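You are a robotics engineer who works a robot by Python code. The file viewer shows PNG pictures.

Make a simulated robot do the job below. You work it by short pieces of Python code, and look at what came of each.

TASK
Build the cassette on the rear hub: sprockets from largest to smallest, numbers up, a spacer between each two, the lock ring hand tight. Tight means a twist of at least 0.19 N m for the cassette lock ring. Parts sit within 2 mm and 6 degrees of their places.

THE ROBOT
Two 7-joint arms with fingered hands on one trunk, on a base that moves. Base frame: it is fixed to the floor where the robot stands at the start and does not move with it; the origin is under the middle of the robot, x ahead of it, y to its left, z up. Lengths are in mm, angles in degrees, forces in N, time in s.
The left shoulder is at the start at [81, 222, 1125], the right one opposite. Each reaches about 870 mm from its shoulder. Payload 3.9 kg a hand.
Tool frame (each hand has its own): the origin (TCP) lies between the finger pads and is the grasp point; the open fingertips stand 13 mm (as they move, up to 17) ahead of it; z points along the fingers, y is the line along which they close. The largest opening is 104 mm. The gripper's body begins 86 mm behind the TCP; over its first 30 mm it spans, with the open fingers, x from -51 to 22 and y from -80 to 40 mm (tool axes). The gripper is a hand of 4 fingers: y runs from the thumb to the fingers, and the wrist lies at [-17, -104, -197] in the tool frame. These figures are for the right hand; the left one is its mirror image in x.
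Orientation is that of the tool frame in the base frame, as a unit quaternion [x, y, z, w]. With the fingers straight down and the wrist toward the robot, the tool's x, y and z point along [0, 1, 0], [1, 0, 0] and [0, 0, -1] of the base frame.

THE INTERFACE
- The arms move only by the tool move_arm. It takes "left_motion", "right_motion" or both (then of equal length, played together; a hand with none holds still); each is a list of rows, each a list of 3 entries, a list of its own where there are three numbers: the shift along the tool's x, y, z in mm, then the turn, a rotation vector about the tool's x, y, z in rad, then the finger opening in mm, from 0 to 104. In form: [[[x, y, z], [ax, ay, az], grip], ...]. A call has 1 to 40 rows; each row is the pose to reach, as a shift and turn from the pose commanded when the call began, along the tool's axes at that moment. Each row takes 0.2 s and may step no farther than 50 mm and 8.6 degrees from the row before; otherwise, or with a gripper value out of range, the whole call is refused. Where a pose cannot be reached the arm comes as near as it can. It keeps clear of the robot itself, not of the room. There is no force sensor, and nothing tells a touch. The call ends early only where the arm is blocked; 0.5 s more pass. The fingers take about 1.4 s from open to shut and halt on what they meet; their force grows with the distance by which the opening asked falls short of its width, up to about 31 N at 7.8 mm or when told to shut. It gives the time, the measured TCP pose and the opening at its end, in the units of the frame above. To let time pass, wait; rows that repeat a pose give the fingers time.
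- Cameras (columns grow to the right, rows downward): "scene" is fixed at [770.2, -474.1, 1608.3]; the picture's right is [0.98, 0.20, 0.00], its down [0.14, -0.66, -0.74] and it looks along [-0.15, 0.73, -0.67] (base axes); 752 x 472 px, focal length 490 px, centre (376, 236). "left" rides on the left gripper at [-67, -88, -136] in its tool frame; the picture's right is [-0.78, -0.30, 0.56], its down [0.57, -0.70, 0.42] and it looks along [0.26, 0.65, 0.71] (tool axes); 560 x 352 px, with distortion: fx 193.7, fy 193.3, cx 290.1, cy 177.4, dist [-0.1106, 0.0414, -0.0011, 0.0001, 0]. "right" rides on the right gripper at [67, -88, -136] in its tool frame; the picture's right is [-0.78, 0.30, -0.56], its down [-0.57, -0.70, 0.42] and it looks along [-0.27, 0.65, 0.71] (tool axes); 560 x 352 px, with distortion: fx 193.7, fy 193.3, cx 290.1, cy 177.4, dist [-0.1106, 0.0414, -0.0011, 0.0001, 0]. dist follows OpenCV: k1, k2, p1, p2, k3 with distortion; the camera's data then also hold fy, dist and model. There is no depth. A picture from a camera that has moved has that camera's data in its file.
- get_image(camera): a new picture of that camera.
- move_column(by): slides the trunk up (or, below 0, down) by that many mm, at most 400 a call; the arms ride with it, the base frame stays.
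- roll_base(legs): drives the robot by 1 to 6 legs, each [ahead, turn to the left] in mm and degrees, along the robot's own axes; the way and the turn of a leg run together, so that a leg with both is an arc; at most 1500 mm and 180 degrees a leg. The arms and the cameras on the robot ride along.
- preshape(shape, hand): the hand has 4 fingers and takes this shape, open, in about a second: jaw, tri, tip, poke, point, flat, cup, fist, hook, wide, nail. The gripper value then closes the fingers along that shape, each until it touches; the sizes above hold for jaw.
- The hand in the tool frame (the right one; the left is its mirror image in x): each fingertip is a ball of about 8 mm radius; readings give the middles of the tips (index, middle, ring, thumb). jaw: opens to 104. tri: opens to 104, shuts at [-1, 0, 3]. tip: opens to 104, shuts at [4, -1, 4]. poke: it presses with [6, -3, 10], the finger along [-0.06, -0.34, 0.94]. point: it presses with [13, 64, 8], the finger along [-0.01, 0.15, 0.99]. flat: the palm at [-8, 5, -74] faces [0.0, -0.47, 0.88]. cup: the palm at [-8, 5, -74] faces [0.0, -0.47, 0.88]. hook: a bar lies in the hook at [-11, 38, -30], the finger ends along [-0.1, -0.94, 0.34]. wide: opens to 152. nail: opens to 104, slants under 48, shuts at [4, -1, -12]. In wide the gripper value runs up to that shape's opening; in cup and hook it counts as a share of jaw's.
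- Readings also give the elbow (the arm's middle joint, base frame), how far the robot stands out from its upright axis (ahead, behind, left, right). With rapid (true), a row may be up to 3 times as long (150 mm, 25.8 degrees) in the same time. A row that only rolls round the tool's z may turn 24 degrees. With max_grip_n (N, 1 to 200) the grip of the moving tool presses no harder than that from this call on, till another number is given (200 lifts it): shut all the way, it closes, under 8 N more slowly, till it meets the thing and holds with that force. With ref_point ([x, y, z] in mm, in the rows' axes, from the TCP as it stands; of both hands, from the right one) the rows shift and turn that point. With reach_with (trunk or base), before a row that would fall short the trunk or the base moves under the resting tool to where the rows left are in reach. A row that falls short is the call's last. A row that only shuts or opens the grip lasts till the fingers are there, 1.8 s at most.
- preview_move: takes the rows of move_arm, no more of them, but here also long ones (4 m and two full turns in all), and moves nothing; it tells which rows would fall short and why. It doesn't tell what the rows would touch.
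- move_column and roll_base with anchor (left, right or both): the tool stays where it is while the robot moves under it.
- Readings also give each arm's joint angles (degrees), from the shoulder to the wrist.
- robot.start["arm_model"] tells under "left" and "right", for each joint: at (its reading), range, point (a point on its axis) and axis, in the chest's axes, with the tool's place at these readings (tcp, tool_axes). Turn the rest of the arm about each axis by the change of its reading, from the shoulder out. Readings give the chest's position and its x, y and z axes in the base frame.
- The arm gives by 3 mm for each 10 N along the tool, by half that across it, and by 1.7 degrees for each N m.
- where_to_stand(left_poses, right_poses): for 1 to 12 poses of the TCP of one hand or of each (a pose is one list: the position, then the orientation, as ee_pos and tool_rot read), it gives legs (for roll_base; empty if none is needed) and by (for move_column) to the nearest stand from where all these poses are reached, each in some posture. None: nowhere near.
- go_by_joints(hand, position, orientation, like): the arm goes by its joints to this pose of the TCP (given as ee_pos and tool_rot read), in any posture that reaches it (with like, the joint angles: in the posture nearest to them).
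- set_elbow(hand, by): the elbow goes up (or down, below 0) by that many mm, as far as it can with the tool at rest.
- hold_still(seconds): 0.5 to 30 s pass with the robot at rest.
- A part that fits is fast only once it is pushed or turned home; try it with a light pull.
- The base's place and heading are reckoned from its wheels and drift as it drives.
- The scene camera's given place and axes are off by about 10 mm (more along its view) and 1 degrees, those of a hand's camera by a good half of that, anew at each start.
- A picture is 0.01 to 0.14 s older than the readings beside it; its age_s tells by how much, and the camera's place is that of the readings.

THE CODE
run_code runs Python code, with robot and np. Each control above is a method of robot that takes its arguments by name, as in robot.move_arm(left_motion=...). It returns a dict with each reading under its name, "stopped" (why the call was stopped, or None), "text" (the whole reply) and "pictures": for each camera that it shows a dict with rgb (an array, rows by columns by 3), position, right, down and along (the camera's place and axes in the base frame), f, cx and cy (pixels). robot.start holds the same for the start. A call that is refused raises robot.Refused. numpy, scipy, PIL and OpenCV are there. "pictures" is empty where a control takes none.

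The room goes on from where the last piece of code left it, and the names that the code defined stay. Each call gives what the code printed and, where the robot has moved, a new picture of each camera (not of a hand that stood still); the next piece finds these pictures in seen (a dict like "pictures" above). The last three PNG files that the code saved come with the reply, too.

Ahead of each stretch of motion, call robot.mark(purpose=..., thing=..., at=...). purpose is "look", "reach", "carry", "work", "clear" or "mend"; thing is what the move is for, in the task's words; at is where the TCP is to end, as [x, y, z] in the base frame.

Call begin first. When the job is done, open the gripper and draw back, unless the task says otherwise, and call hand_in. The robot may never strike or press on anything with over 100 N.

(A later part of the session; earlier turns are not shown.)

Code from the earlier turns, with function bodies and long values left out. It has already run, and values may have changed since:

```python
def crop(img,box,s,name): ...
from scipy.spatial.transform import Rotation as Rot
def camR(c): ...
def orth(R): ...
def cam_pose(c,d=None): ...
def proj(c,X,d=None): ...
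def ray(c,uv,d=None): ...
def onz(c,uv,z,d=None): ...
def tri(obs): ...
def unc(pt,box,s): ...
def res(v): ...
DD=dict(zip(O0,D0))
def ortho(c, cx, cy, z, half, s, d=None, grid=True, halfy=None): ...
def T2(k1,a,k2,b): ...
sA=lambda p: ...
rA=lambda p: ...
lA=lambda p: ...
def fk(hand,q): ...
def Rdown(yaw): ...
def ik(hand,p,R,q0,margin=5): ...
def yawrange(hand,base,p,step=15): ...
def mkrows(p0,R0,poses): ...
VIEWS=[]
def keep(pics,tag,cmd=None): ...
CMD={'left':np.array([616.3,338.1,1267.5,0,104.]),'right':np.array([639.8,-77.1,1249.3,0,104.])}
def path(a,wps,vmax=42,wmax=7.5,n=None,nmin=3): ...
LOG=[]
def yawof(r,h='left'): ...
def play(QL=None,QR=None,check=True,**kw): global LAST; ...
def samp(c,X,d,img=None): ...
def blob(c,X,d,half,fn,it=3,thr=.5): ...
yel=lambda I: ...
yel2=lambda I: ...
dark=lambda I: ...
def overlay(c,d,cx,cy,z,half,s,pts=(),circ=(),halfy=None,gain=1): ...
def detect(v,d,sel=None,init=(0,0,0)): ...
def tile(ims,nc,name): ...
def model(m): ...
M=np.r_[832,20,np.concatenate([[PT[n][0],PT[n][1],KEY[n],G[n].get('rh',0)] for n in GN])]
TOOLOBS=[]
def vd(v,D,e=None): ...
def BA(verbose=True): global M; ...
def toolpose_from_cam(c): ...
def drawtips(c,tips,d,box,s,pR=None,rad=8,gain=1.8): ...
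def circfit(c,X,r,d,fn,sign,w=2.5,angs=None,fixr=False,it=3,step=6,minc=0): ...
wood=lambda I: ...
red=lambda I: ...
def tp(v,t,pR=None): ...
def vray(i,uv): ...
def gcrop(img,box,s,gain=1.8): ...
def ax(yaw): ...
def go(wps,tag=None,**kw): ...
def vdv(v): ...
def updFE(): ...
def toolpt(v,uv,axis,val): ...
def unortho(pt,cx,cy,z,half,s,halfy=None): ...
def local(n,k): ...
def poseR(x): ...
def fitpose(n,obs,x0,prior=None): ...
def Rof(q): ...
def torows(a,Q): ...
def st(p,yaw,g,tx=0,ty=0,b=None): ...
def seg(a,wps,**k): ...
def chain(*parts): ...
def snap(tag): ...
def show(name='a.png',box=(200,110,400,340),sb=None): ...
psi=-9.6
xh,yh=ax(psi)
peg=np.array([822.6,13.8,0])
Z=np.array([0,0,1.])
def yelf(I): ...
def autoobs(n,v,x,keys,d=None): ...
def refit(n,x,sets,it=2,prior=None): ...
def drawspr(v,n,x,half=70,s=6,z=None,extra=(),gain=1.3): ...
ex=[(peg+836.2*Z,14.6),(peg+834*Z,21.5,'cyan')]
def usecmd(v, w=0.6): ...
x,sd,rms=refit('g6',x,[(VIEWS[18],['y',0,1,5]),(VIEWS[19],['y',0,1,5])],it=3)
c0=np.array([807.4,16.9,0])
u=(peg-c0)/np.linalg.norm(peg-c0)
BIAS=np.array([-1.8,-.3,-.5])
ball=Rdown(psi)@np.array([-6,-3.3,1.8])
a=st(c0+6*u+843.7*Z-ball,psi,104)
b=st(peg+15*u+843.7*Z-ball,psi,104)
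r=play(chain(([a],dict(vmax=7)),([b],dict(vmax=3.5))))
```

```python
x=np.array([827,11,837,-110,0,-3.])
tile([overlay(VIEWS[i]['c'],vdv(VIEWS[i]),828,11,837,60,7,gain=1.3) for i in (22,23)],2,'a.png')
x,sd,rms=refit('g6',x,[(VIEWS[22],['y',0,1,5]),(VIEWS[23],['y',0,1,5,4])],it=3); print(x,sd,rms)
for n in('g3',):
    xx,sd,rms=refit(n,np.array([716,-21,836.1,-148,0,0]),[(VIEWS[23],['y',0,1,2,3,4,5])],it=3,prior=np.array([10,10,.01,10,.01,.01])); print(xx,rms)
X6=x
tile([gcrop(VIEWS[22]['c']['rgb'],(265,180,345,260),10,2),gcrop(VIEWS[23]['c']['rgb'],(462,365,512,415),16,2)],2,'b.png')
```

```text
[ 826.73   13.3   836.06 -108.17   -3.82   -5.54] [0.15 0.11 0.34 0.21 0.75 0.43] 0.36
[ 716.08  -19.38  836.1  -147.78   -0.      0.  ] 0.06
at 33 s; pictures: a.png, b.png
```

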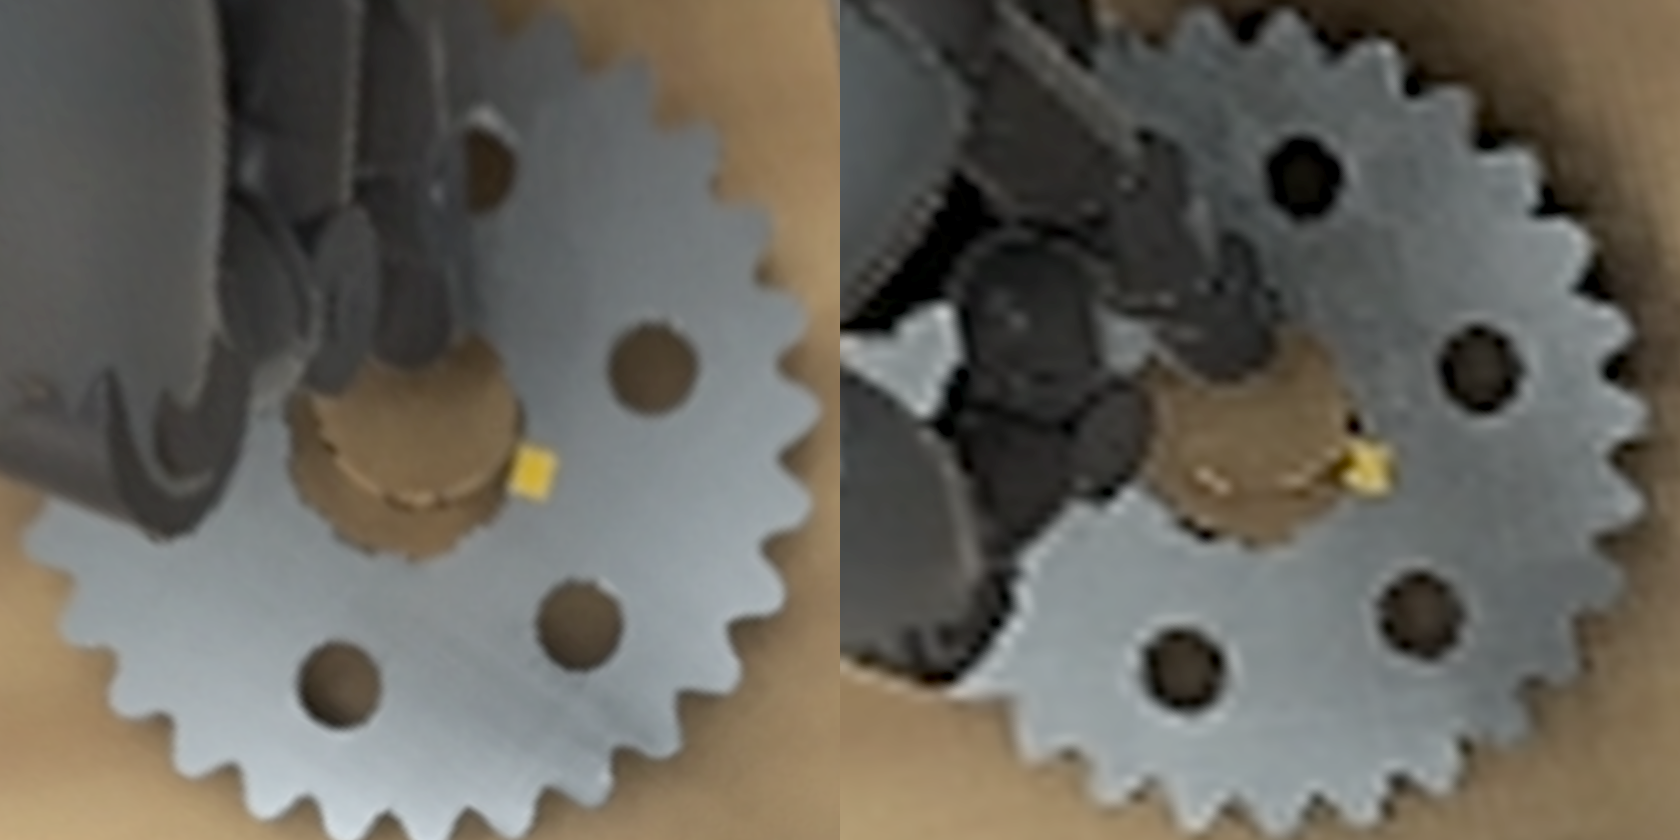

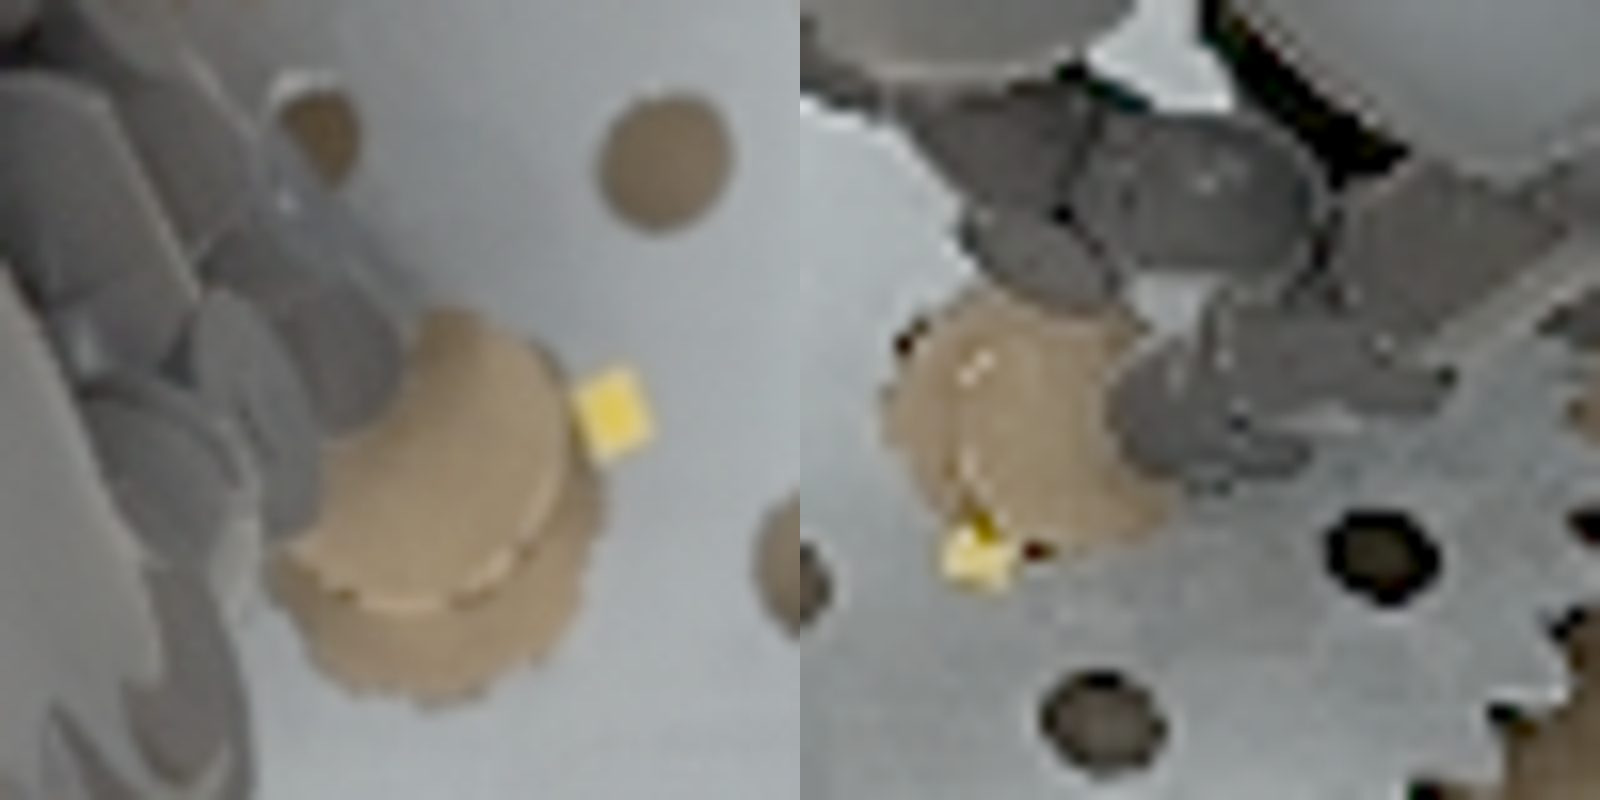

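```python
q=CMD['left'].copy(); q[:3]+=-4.6*u+2.3*Z
r=play(chain(([q],dict(n=3)),(q,None))); snap('poke2')
x,sd,rms=refit('g6',X6.copy(),[(VIEWS[-2],['y',0,1,5]),(VIEWS[-1],['y',0,1,5,4])],it=3); print(x,sd,rms)
tile([overlay(VIEWS[i]['c'],vdv(VIEWS[i]),828,11,837,60,7,gain=1.3) for i in (-2,-1)],2,'a.png')
```

```text
t 33.9 stopped None cmd [838.84  17.39 848.3   -9.6  104.     0.     0.  ] d [-4.54  0.31  3.8 ] yaw -9.73 tilt [-0.32  0.03] grip 0.0
views 24 25 cam-cmd [-5.52 -1.13  3.14] rot err [ 0.22 -0.12  0.37] tips [[-7.7, -0.2, 3.3], [11.2, -3.9, -46.6], [30.9, -6.7, -54.1], [-7.0, -3.3, -40.6]]
[ 826.89   13.76  835.62 -108.2    -3.01   -6.65] [0.15 0.11 0.34 0.21 0.77 0.44] 0.33
at 34 s; pictures: scene, left, a.png
```

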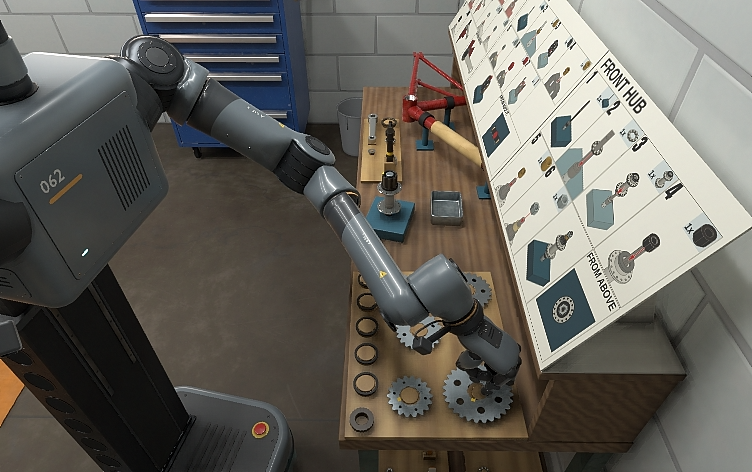

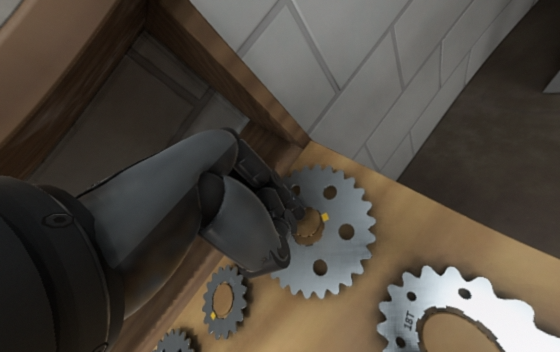

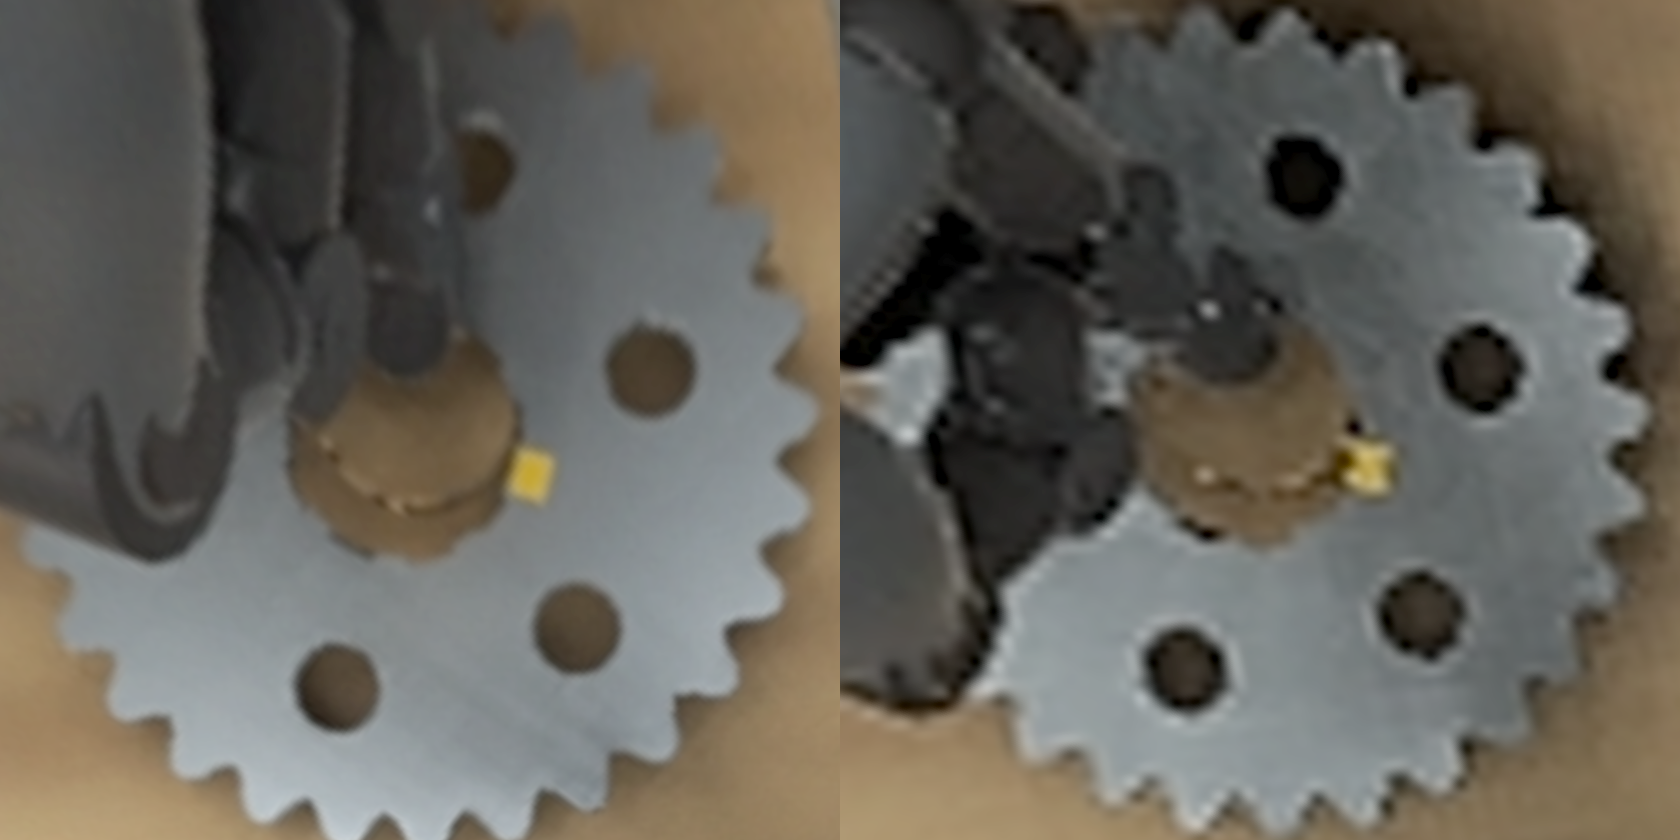

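```python
for i,pl,ps in [(22,(411,326),(383,340)),(24,(407,338),(388,344))]:
    v=VIEWS[i]; p,R=toolpose_from_cam(v['c']); p=p+v['e0']; X=p+R@np.array(v['r']['left_fingertips'][0])
    ul=proj(v['c'],unortho(pl,828,11,837,60,7),vdv(v))[0]; us=proj(VIEWS[i+1]['c'],unortho(ps,828,11,837,60,7),DD['scene'])[0]
    o=[ray(v['c'],ul,vdv(v)),ray(VIEWS[i+1]['c'],us,DD['scene'])]
    print(X,tri(o),us)
    TOOLOBS.append((VIEWS[i+1],X,us,.65)); TOOLOBS.append((v,X-v['e0'],ul,1.2))
for i in (8,): usecmd(VIEWS[i],.4)
TOOLOBS[:]=[(v,X,uv,sg*(2 if sg>=2 else 1)) for v,X,uv,sg in TOOLOBS]
Mold=M.copy(); F=BA(); updFE()
```

```text
[834.28  10.17 849.42] [838.13  11.19 843.37] [484.31 390.56]
[832.27   9.43 848.48] [837.99  12.46 840.52] [483.94 390.87]
scene [-12.8   -7.34  27.55] [-0.31 -0.65 -0.51]
left [-2.83 -2.71  2.85] [-0.91  0.35  0.42]
right [-2.2   4.69  2.81] [-0.83  0.2  -0.07]
sd left [0.41 0.53 0.96] z [838.14  19.23] [0.84 0.09]
g6 [ 824.95   11.39 -118.25   36.43] [0.61 0.51 0.19 0.11]
g5 [785.25 239.96 156.77  32.48] [0.8  0.64 0.24 0.13]
g4 [703.53 119.26 -58.15  29.46] [0.66 0.59 0.24 0.12]
g3 [ 708.44  -18.26 -148.14   26.39] [0.6  0.56 0.16 0.08]
g2 [819.48 134.3  111.06  -0.  ] [0.69 0.6  0.83 1.  ]
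g1 [667.91 228.94  -8.3    0.  ] [0.8  0.73 1.11 1.  ]
scene start 32 rms 0.09 None
right start 32 rms 0.21 [-0.04 -0.3  -0.13]
left start 32 rms 0.11 [-0.95 -0.29  0.25]
right stand 32 rms 0.14 [-0.19  0.22 -0.13]
left stand 32 rms 0.10 [ 0.12  0.93 -1.16]
left pre6 12 rms 0.13 [1.51 0.71 0.58]
left low6 7 rms 0.19 [ 0.07 -0.22 -0.91]
at 34 s; pictures: none, as the robot has not moved
```

```python
x,sd,rms=refit('g6',np.array([824.3,12.6,837.8,-108.2,-3,-6.]),[(VIEWS[24],['y',0,1,5]),(VIEWS[25],['y',0,1,5,4])],it=2); print(x,rms)
xs,_,_=refit('g6',x.copy(),[(VIEWS[25],['y',0,1,5,4])],it=2,prior=np.array([9,9,.01,9,2,2])); print(xs)
g3n,_,_=refit('g3',np.array([713.8,-19.5,M[0],-148,0,0]),[(VIEWS[25],['y',0,1,2,3,4,5])],it=3,prior=np.array([10,10,.01,10,.01,.01])); print(g3n)
peg=F['g6']+(g3n[:3]-F['g3'])+[-.1,.5,0]; peg[2]=0; print(peg)
h1=xs[:3]+poseR(xs)@local('g6',1); print(h1); h1[2]=0
ball=Rdown(psi)@np.array([-6,-3.0,0])
q=CMD['left'].copy(); q[2]=859
a=st(h1-ball+859*Z,psi,104); b=st(h1-ball+848.5*Z,psi,104)
r=play(chain(([q,a],dict(vmax=9)),([b],dict(vmax=4)))); snap('poke3')
tile([overlay(VIEWS[i]['c'],vdv(VIEWS[i]),828,11,839,62,7,gain=1.3) for i in (-2,-1)],2,'a.png')
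```

```text
[ 824.36   13.15  838.5  -108.09   -3.33   -6.19] 0.25
[ 824.61   13.54  838.5  -107.57   -3.93   -5.5 ]
[ 713.8   -19.53  838.14 -147.77   -0.      0.  ]
[830.21  10.61   0.  ]
[859.15   2.68 842.58]
t 36.8 stopped None cmd [864.91   8.4  849.    -9.6  104.     0.     0.  ] d [-0.71 -0.7  -0.3 ] yaw -9.57 tilt [-0.25 -0.06] grip 0.0
views 26 27 cam-cmd [-2.57 -0.66 -0.76] rot err [ 0.22 -0.1   0.06] tips [[-7.4, -1.2, 3.2], [11.2, -3.9, -46.6], [30.9, -6.7, -54.1], [-7.0, -3.3, -40.6]]
at 37 s; pictures: scene, left, a.png
```

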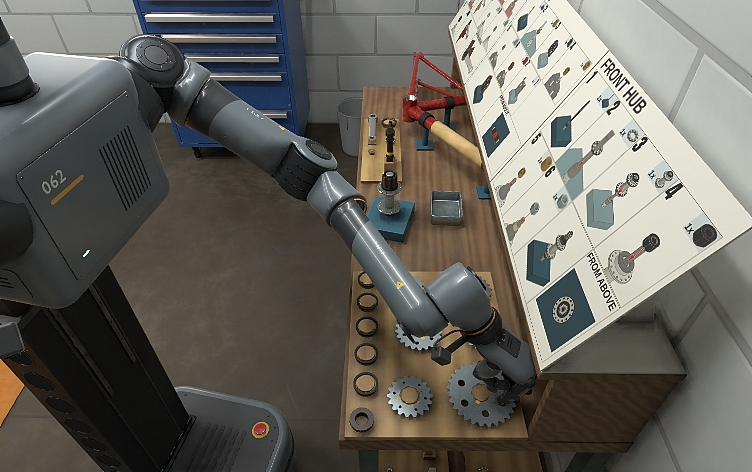

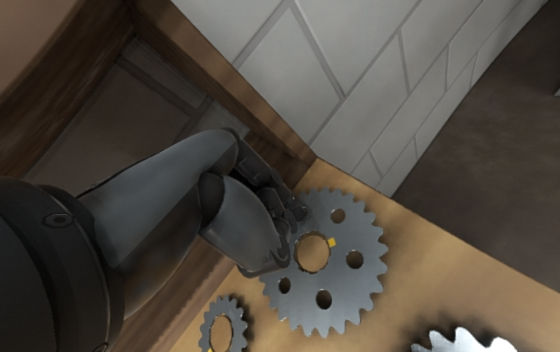

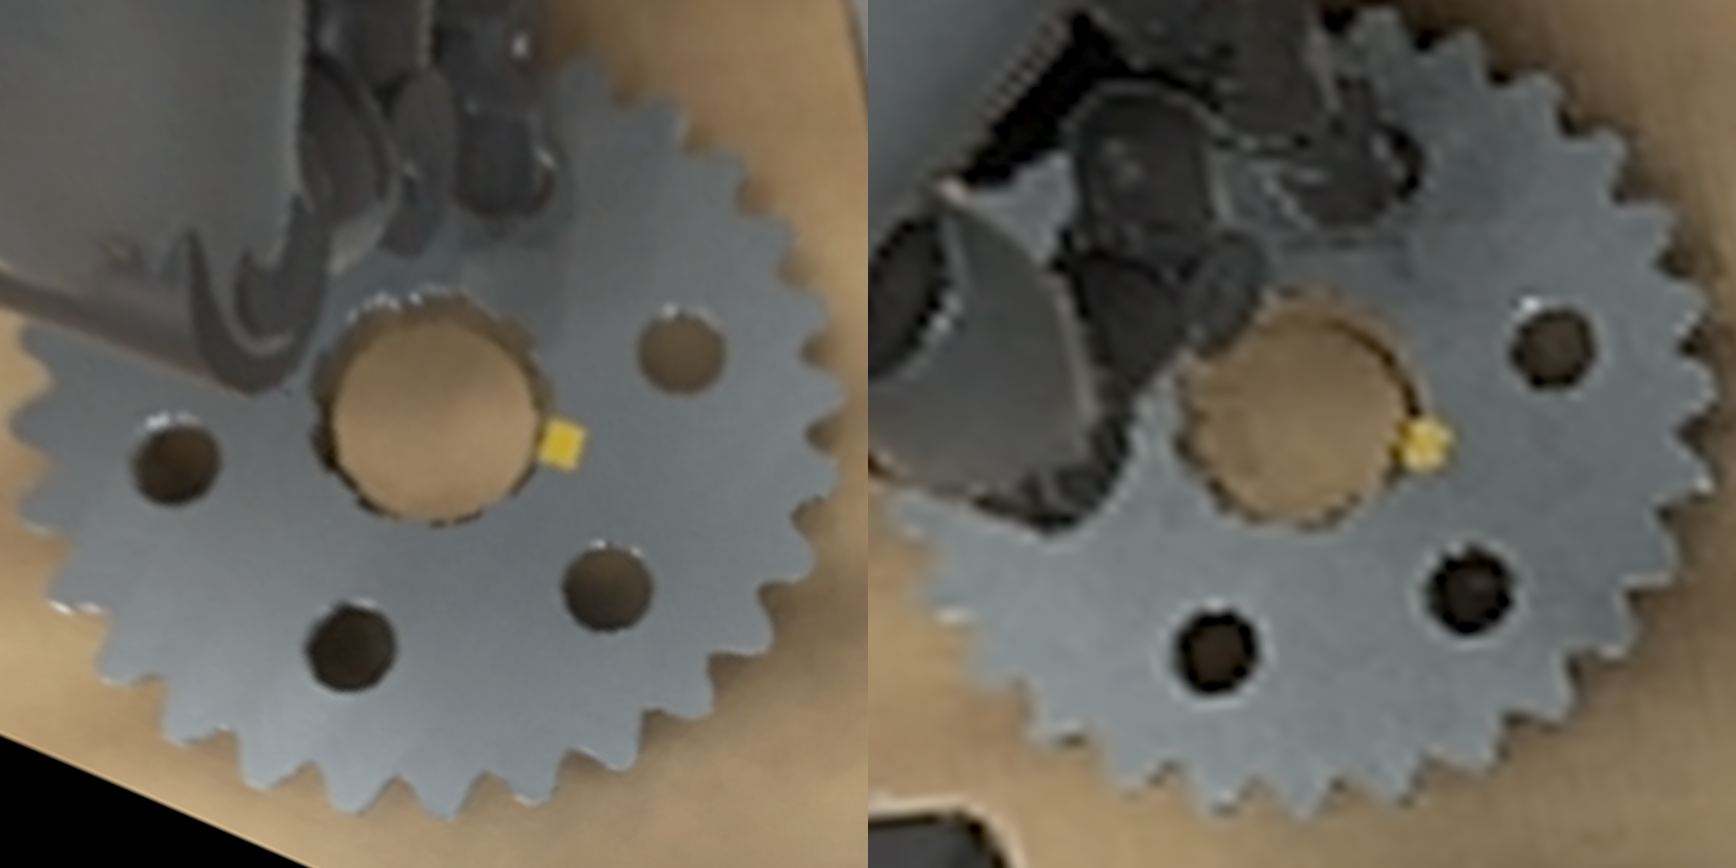

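```python
usecmd(VIEWS[26])
x,sd,rms=refit('g6',np.array([831,10.8,838.1,-107,0,0.]),[(VIEWS[26],['y',0,3,4,5]),(VIEWS[27],['y',0,5,4])],it=3); print(x,sd,rms)
def teeth(v,x,R,N,angs):
    a=np.radians(angs); Rm=poseR(x); U=(np.c_[np.cos(a),np.sin(a),0*a]@Rot.from_euler('z',-x[3],degrees=True).as_matrix().T)@Rm.T
    I=samp(v['c'],x[:3]+U*(R-2.5),vdv(v)); m=I[:,2]/(I.sum(1)+1e-6); m=m-m.mean()
    return np.degrees(np.angle((m*np.exp(1j*N*a)).sum()))/N
ph=teeth(VIEWS[26],x,58.3,27,np.arange(130,290,.5)); print('tooth phase',ph,(ph-x[3])%(360/27))
gaps=ph+(np.arange(27)+.5)*360/27; gap=gaps[np.argmin(abs(gaps-173))]; psi=gap-180-1.8; print(gap,psi)
X6=x; xh,yh=ax(psi); c0=np.r_[x[:2],0]
tcp=c0-2*xh-.5*yh
robot.mark(purpose='mend',thing='largest sprocket',at=[tcp[0],tcp[1],838])
q=CMD['left'].copy(); q[2]=858; q[0]-=2
r=play(chain(([q,st(tcp+866*Z,psi,104,-1.7)],dict(vmax=14))))
r=robot.preshape(shape='wide',hand='left'); LAST=r; print(r['left_fingertips'],r['left_grip_width'])
a=st(tcp+866*Z,psi,127,-1.7); b=st(tcp+838.0*Z,psi,127,-1.7); CMD['left'][4]=150
r=play(chain((a,None),([b],dict(vmax=7)))); snap('low6b'); show()
```

```text
[ 831.51   11.54  839.01 -106.06    1.65    4.69] [0.11 0.13 0.3  0.17 0.36 0.6 ] 0.21
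tooth phase -4.353458528717147 8.377144717342793
175.64654147128286 -6.153458528717141
t 38.5 stopped None cmd [832.6    9.91 866.5   -6.15 104.    -1.7    0.  ] d [-2.7   0.69 -0.1 ] yaw -6.16 tilt [ 1.86 -0.18] grip 0.0
[[-15.1, 82.3, -13.1], [11.2, 77.7, -9.6], [36.2, 74.6, -11.5], [0.0, -81.0, -11.8]] 143.0
t 43.0 stopped None cmd [832.6    9.91 838.5   -6.15 127.    -1.7    0.  ] d [-2.8  -0.81 -2.5 ] yaw -6.16 tilt [ 1.69 -0.17] grip 127.1
views 28 29 cam-cmd [-3.47 -0.89 -0.14] rot err [-0.03 -0.05  0.13] tips [[-13.6, 70.0, -4.0], [11.1, 71.4, -3.2], [35.8, 71.4, -6.9], [0.4, -72.7, -5.2]]
at 43 s; pictures: scene, left, a.png
```

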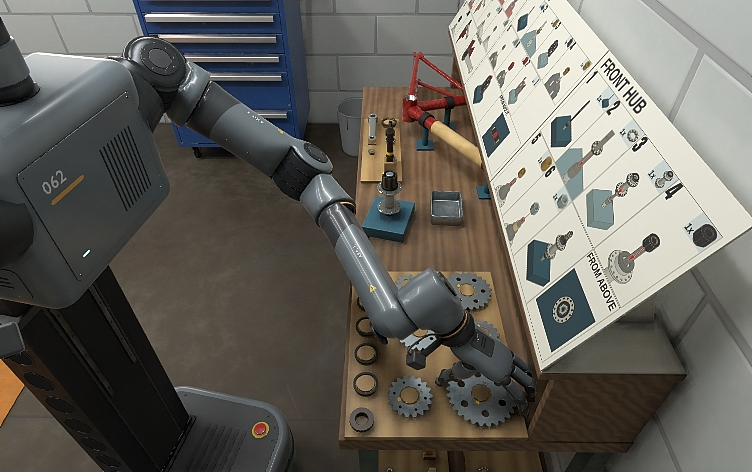

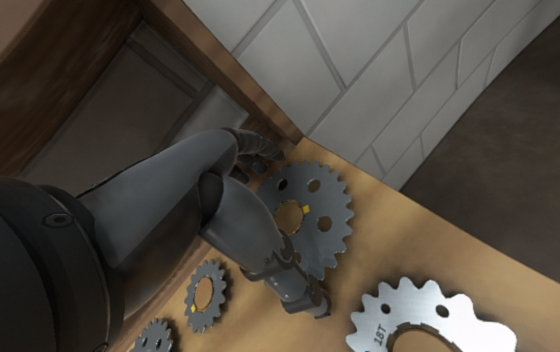

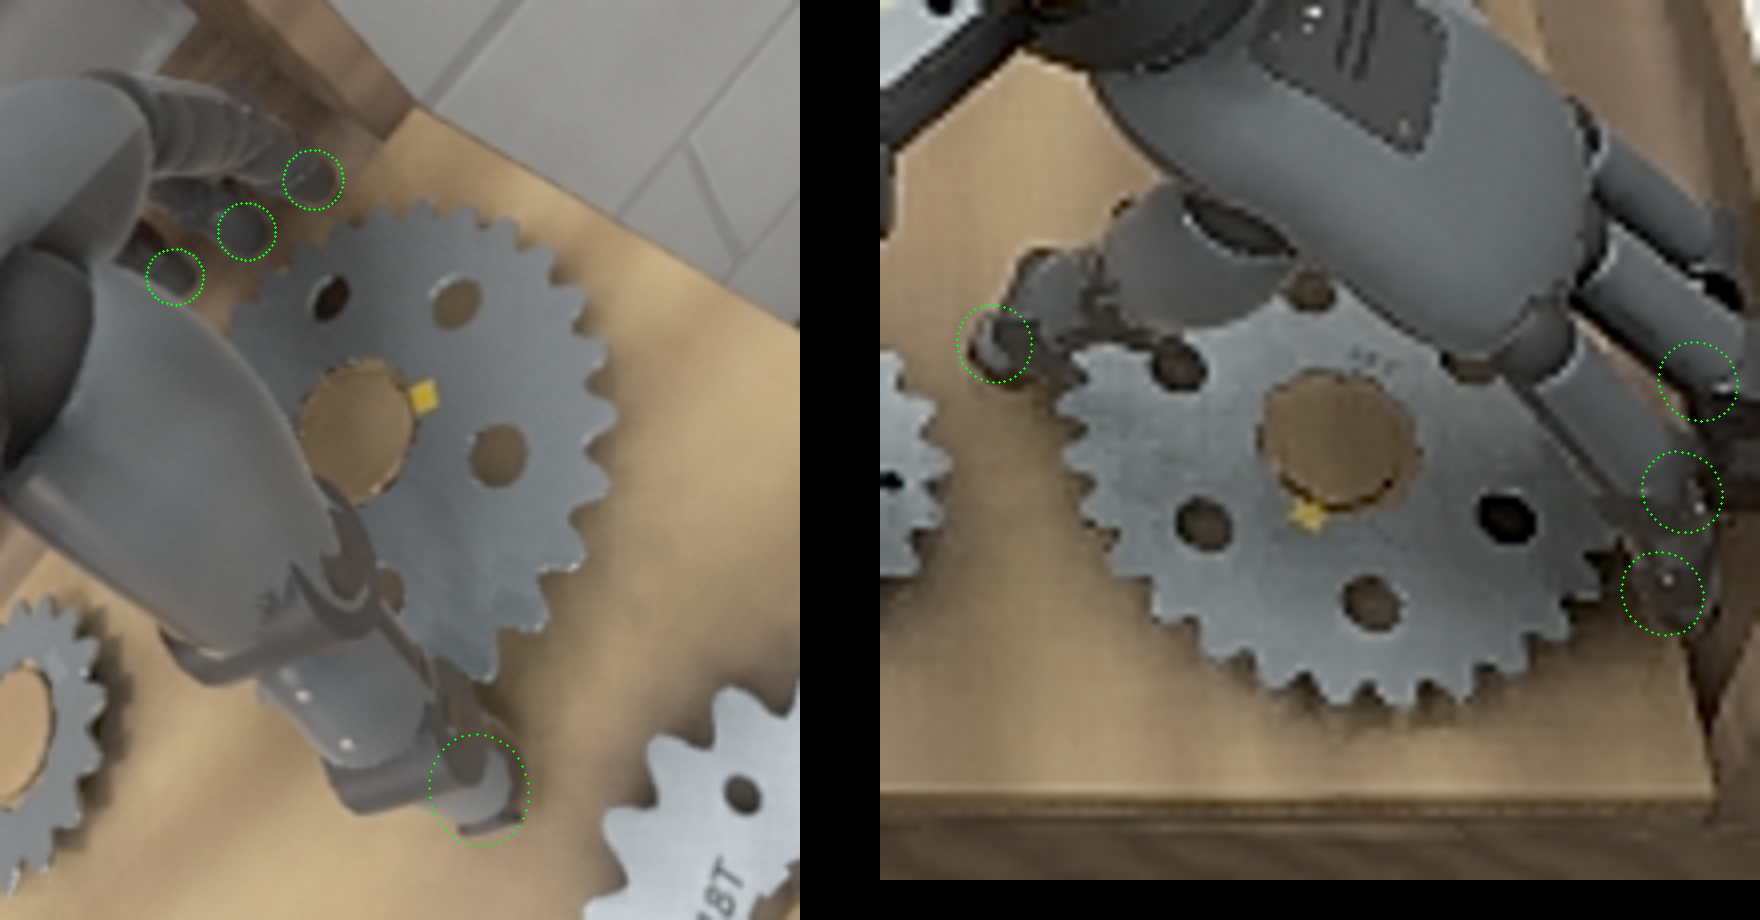

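```python
def intool(v,x):
    p,R=toolpose_from_cam(v['c']); p=p+v['e0']; Rs=R.T@poseR(x)
    return R.T@(x[:3]-p),np.degrees(Rs[:2,2]),np.degrees(np.arctan2(Rs[0,0],Rs[1,0]))
x,sd,rms=refit('g6',np.array([831.3,11,838.1,-106,0,0.]),[(VIEWS[28],['y',0,1,5]),(VIEWS[29],['y',0,5,4])],it=3); print(x,sd,rms,intool(VIEWS[28],x))
for vs in ([(VIEWS[28],['y',0,1,5])],[(VIEWS[29],['y',0,5,4])]):
    x,sd,rms=refit('g6',np.array([831.3,11,M[0],-106,0,0.]),vs,it=3,prior=np.array([9,9,.01,9,.01,.01])); print(x,rms,intool(VIEWS[28],x))
print([ (np.array(r_['left_ee_pos'])-c_[:3]).round(1) for c_,r_ in LOG])
```

```text
[ 830.99   11.89  837.5  -105.91    2.38    1.15] [0.18 0.12 0.37 0.21 0.74 0.37] 0.3 (array([ 2.98,  1.22, -0.29]), array([-2.29,  3.13]), np.float64(-99.70788964062507))
[ 829.88   11.4   838.14 -106.17    0.      0.  ] 0.25 (array([ 2.37,  0.19, -0.96]), array([-0.04,  1.73]), np.float64(-99.87644052166591))
[ 831.12   11.81  838.14 -105.68    0.      0.  ] 0.25 (array([ 2.92,  1.37, -0.92]), array([-0.04,  1.73]), np.float64(-99.38579983395039))
[array([ 0.1, -1.9, -0.7]), array([-0.8,  0.9, -0.6]), array([-1.5, -0.2, -1.1]), array([ 1. , -0.3,  1.5]), array([-1.3,  1.5, -1.8]), array([-1.8, -0.5,  0.2]), array([-1.9, -0.6, -1.1]), array([-2.4,  0.5,  0. ]), array([-4.7,  0.2,  4.8]), array([-4.5,  0.3,  3.8]), array([-0.7, -0.7, -0.3]), array([-2.7,  0.7, -0.1]), array([-2.8, -0.8, -2.5])]
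at 43 s; pictures: none, as the robot has not moved
```

```python
q=CMD['left'].copy(); q[:3]+=1.8*yh+.4*Z; q2=q.copy(); q2[4]=100
r=play(np.array([q,q,q2,q2,q2,q2])); snap('grip6b'); show()
x,sd,rms=refit('g6',np.array([831.3,11,838.1,-106,0,0.]),[(VIEWS[-2],['y',0,1,5]),(VIEWS[-1],['y',0,5,4])],it=3); print(x,sd,rms,intool(VIEWS[-2],x))
```

```text
t 45.2 stopped None cmd [834.39   9.71 838.9   -6.15 100.    -1.7    0.  ] d [-3.59 -0.31 -0.3 ] yaw -6.16 tilt [ 1.86 -0.18] grip 106.7
views 30 31 cam-cmd [-3.63 -1.37  0.98] rot err [-0.18 -0.07  0.12] tips [[-11.7, 58.4, 2.2], [10.8, 59.5, 3.7], [34.0, 52.4, 0.2], [0.2, -66.0, -1.2]]
[ 830.84   12.41  837.33 -105.09    1.94    1.18] [0.18 0.12 0.38 0.21 0.74 0.38] 0.29 (array([ 3.53, -0.39,  1.89]), array([-1.86,  3.26]), np.float64(-98.87733970677343))
at 45 s; pictures: scene, left, a.png
```

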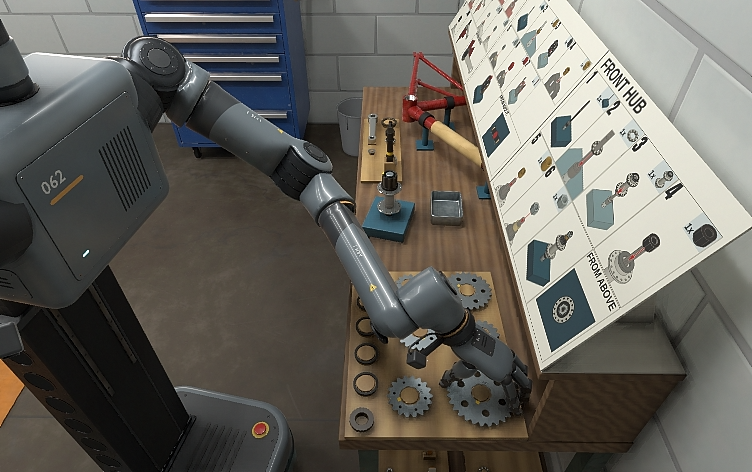

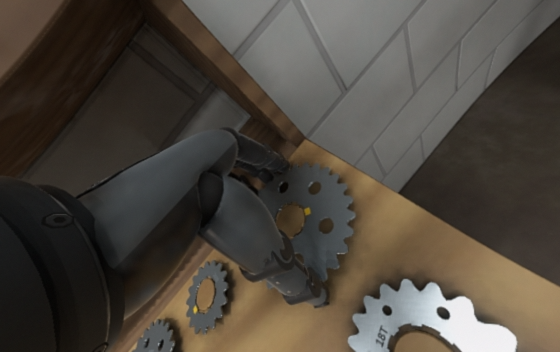

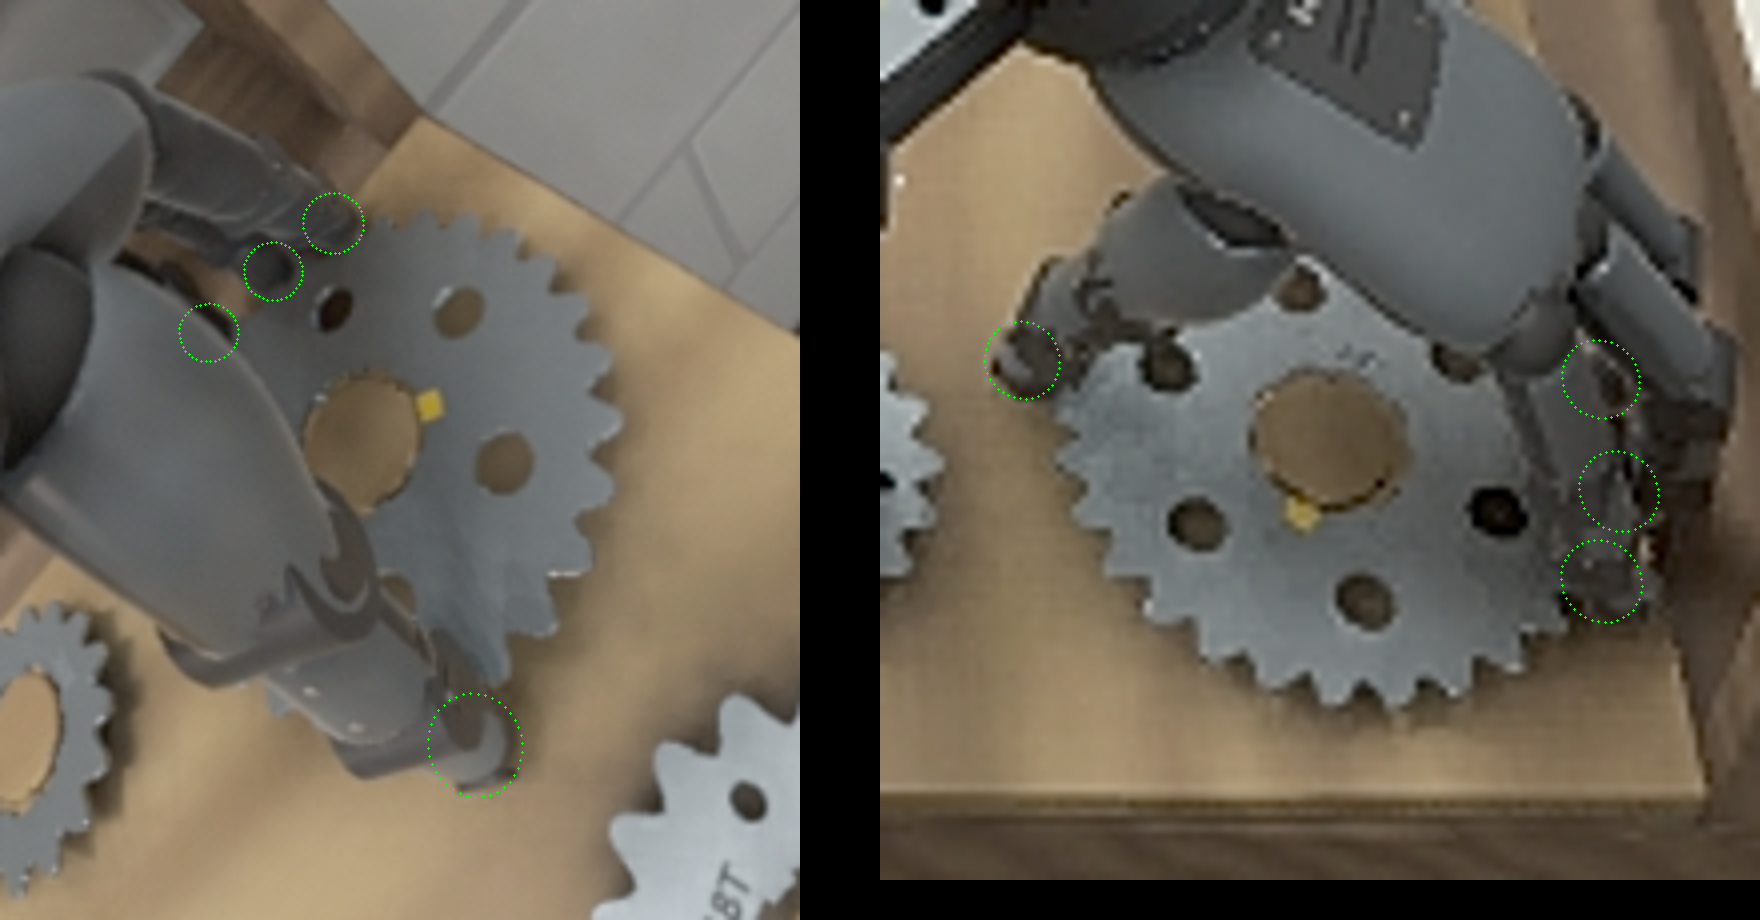

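```python
v=VIEWS[30]; p,R=toolpose_from_cam(v['c']); p=p+v['e0']
tips=[p+R@np.array(t) for t in v['r']['left_fingertips']]; print(np.array(tips))
ci=[(t,8) for t in tips]+[(np.r_[x[:2],838.1],58.3,'red'),(np.r_[x[:2],838.1],52.5,'yellow')]
tile([overlay(VIEWS[i]['c'],vdv(VIEWS[i]),831,14,838.1,80,6,circ=ci,gain=1.8,halfy=60) for i in (30,31)],2,'a.png')
tile([gcrop(VIEWS[i]['c']['rgb'],(280,255,345,325),11,2.2) for i in (28,30)]+[gcrop(VIEWS[i]['c']['rgb'],(432,360,467,395),20,2.2) for i in (29,31)],2,'b.png')
```

```text
[[887.59  -9.15 838.96]
 [891.19  13.09 837.48]
 [886.56  36.94 840.72]
 [765.19  16.29 838.28]]
at 45 s; pictures: a.png, b.png
```

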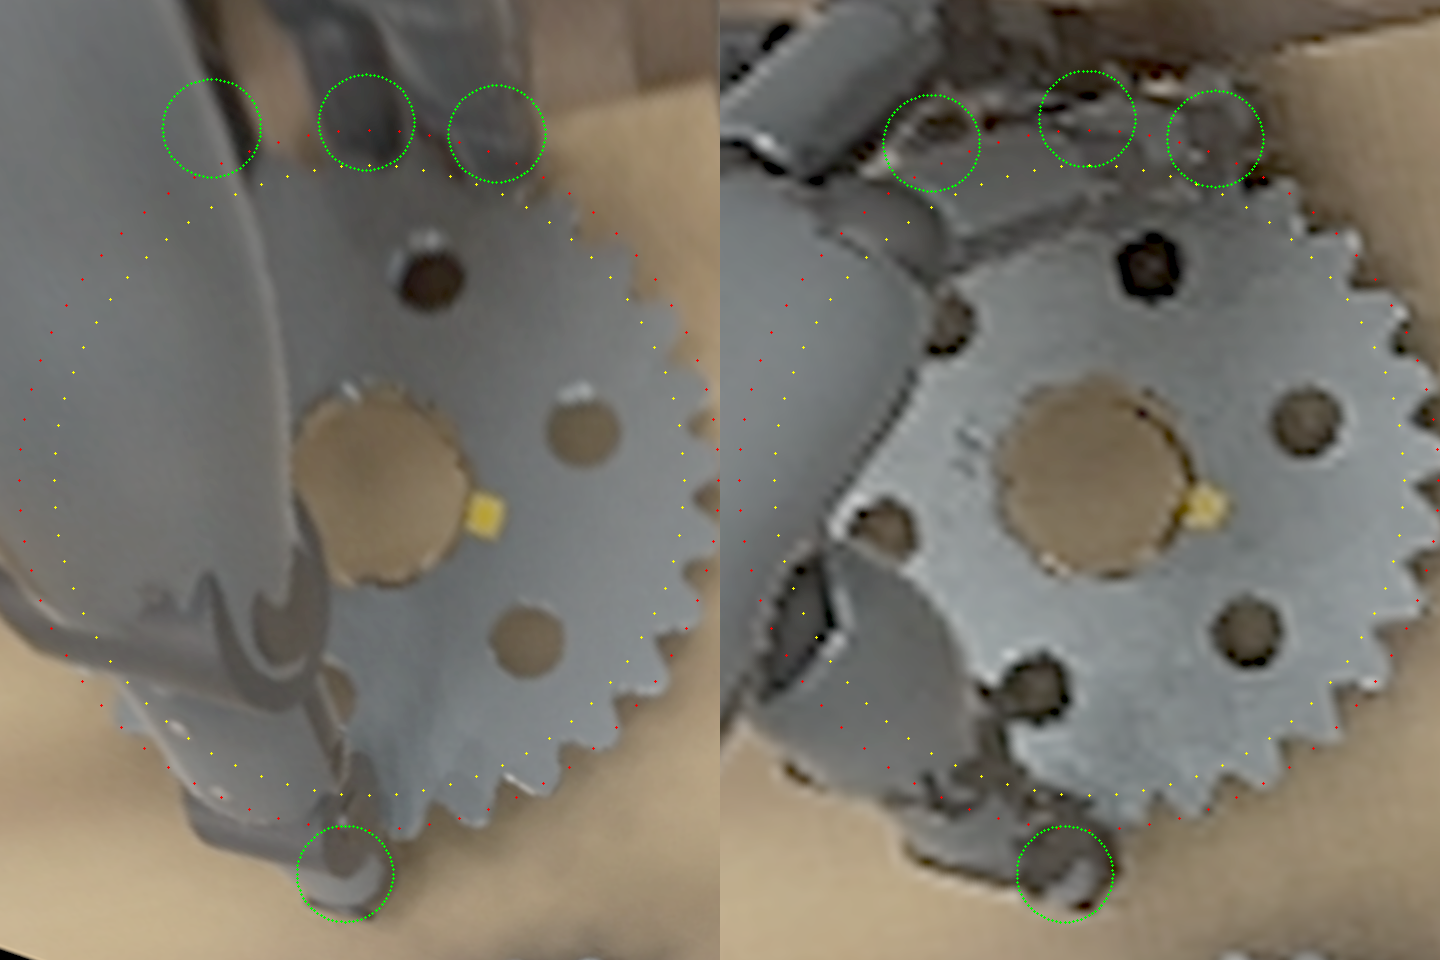

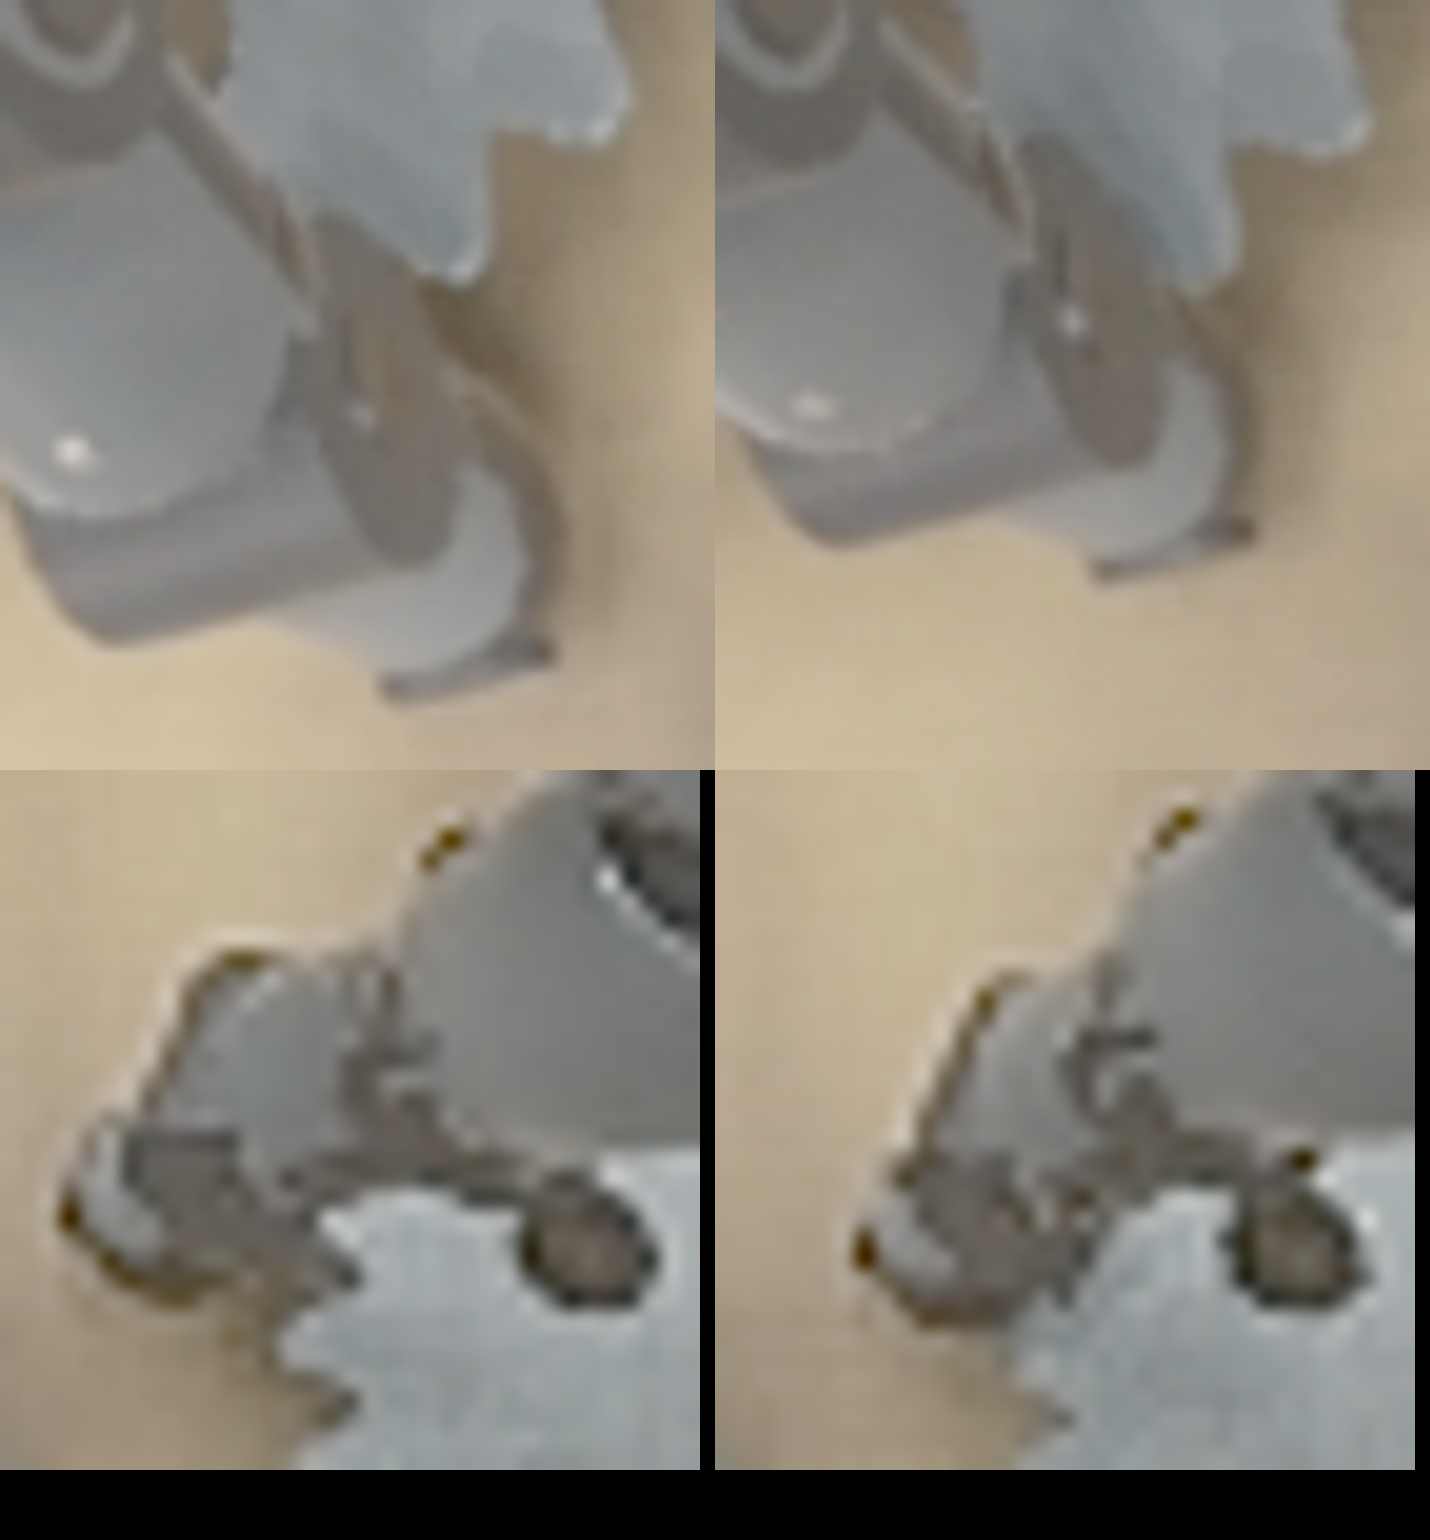

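```python
robot.mark(purpose='carry',thing='largest sprocket',at=[586,430,925])
q=CMD['left'].copy(); q[2]+=7
r=play(chain(([q],dict(n=4)))); snap('lift6b'); show()
x,sd,rms=refit('g6',np.array([831,12,843.5,-105,0,0.]),[(VIEWS[-2],['y',0,1,5]),(VIEWS[-1],['y',0,5,4])],it=3); print(x,sd,rms,intool(VIEWS[-2],x))
```

```text
t 46.5 stopped None cmd [834.39   9.71 845.9   -6.15 100.    -1.7    0.  ] d [-1.09 -1.01  1.1 ] yaw -6.16 tilt [ 2.49 -0.38] grip 75.2
views 32 33 cam-cmd [-2.54 -1.74  2.1 ] rot err [-0.71 -0.11  0.09] tips [[-9.9, 37.0, 4.7], [10.7, 38.9, 4.0], [34.2, 46.3, 1.1], [1.1, -41.9, 5.0]]
[ 827.63   14.02  831.21 -110.65  -52.23    0.16] [0.2  0.19 0.28 0.27 0.39 0.25] 3.62 (array([ 5.14, -6.22, 16.03]), array([44.97, -3.31]), np.float64(-112.79340691832101))
at 46 s; pictures: scene, left, a.png
```

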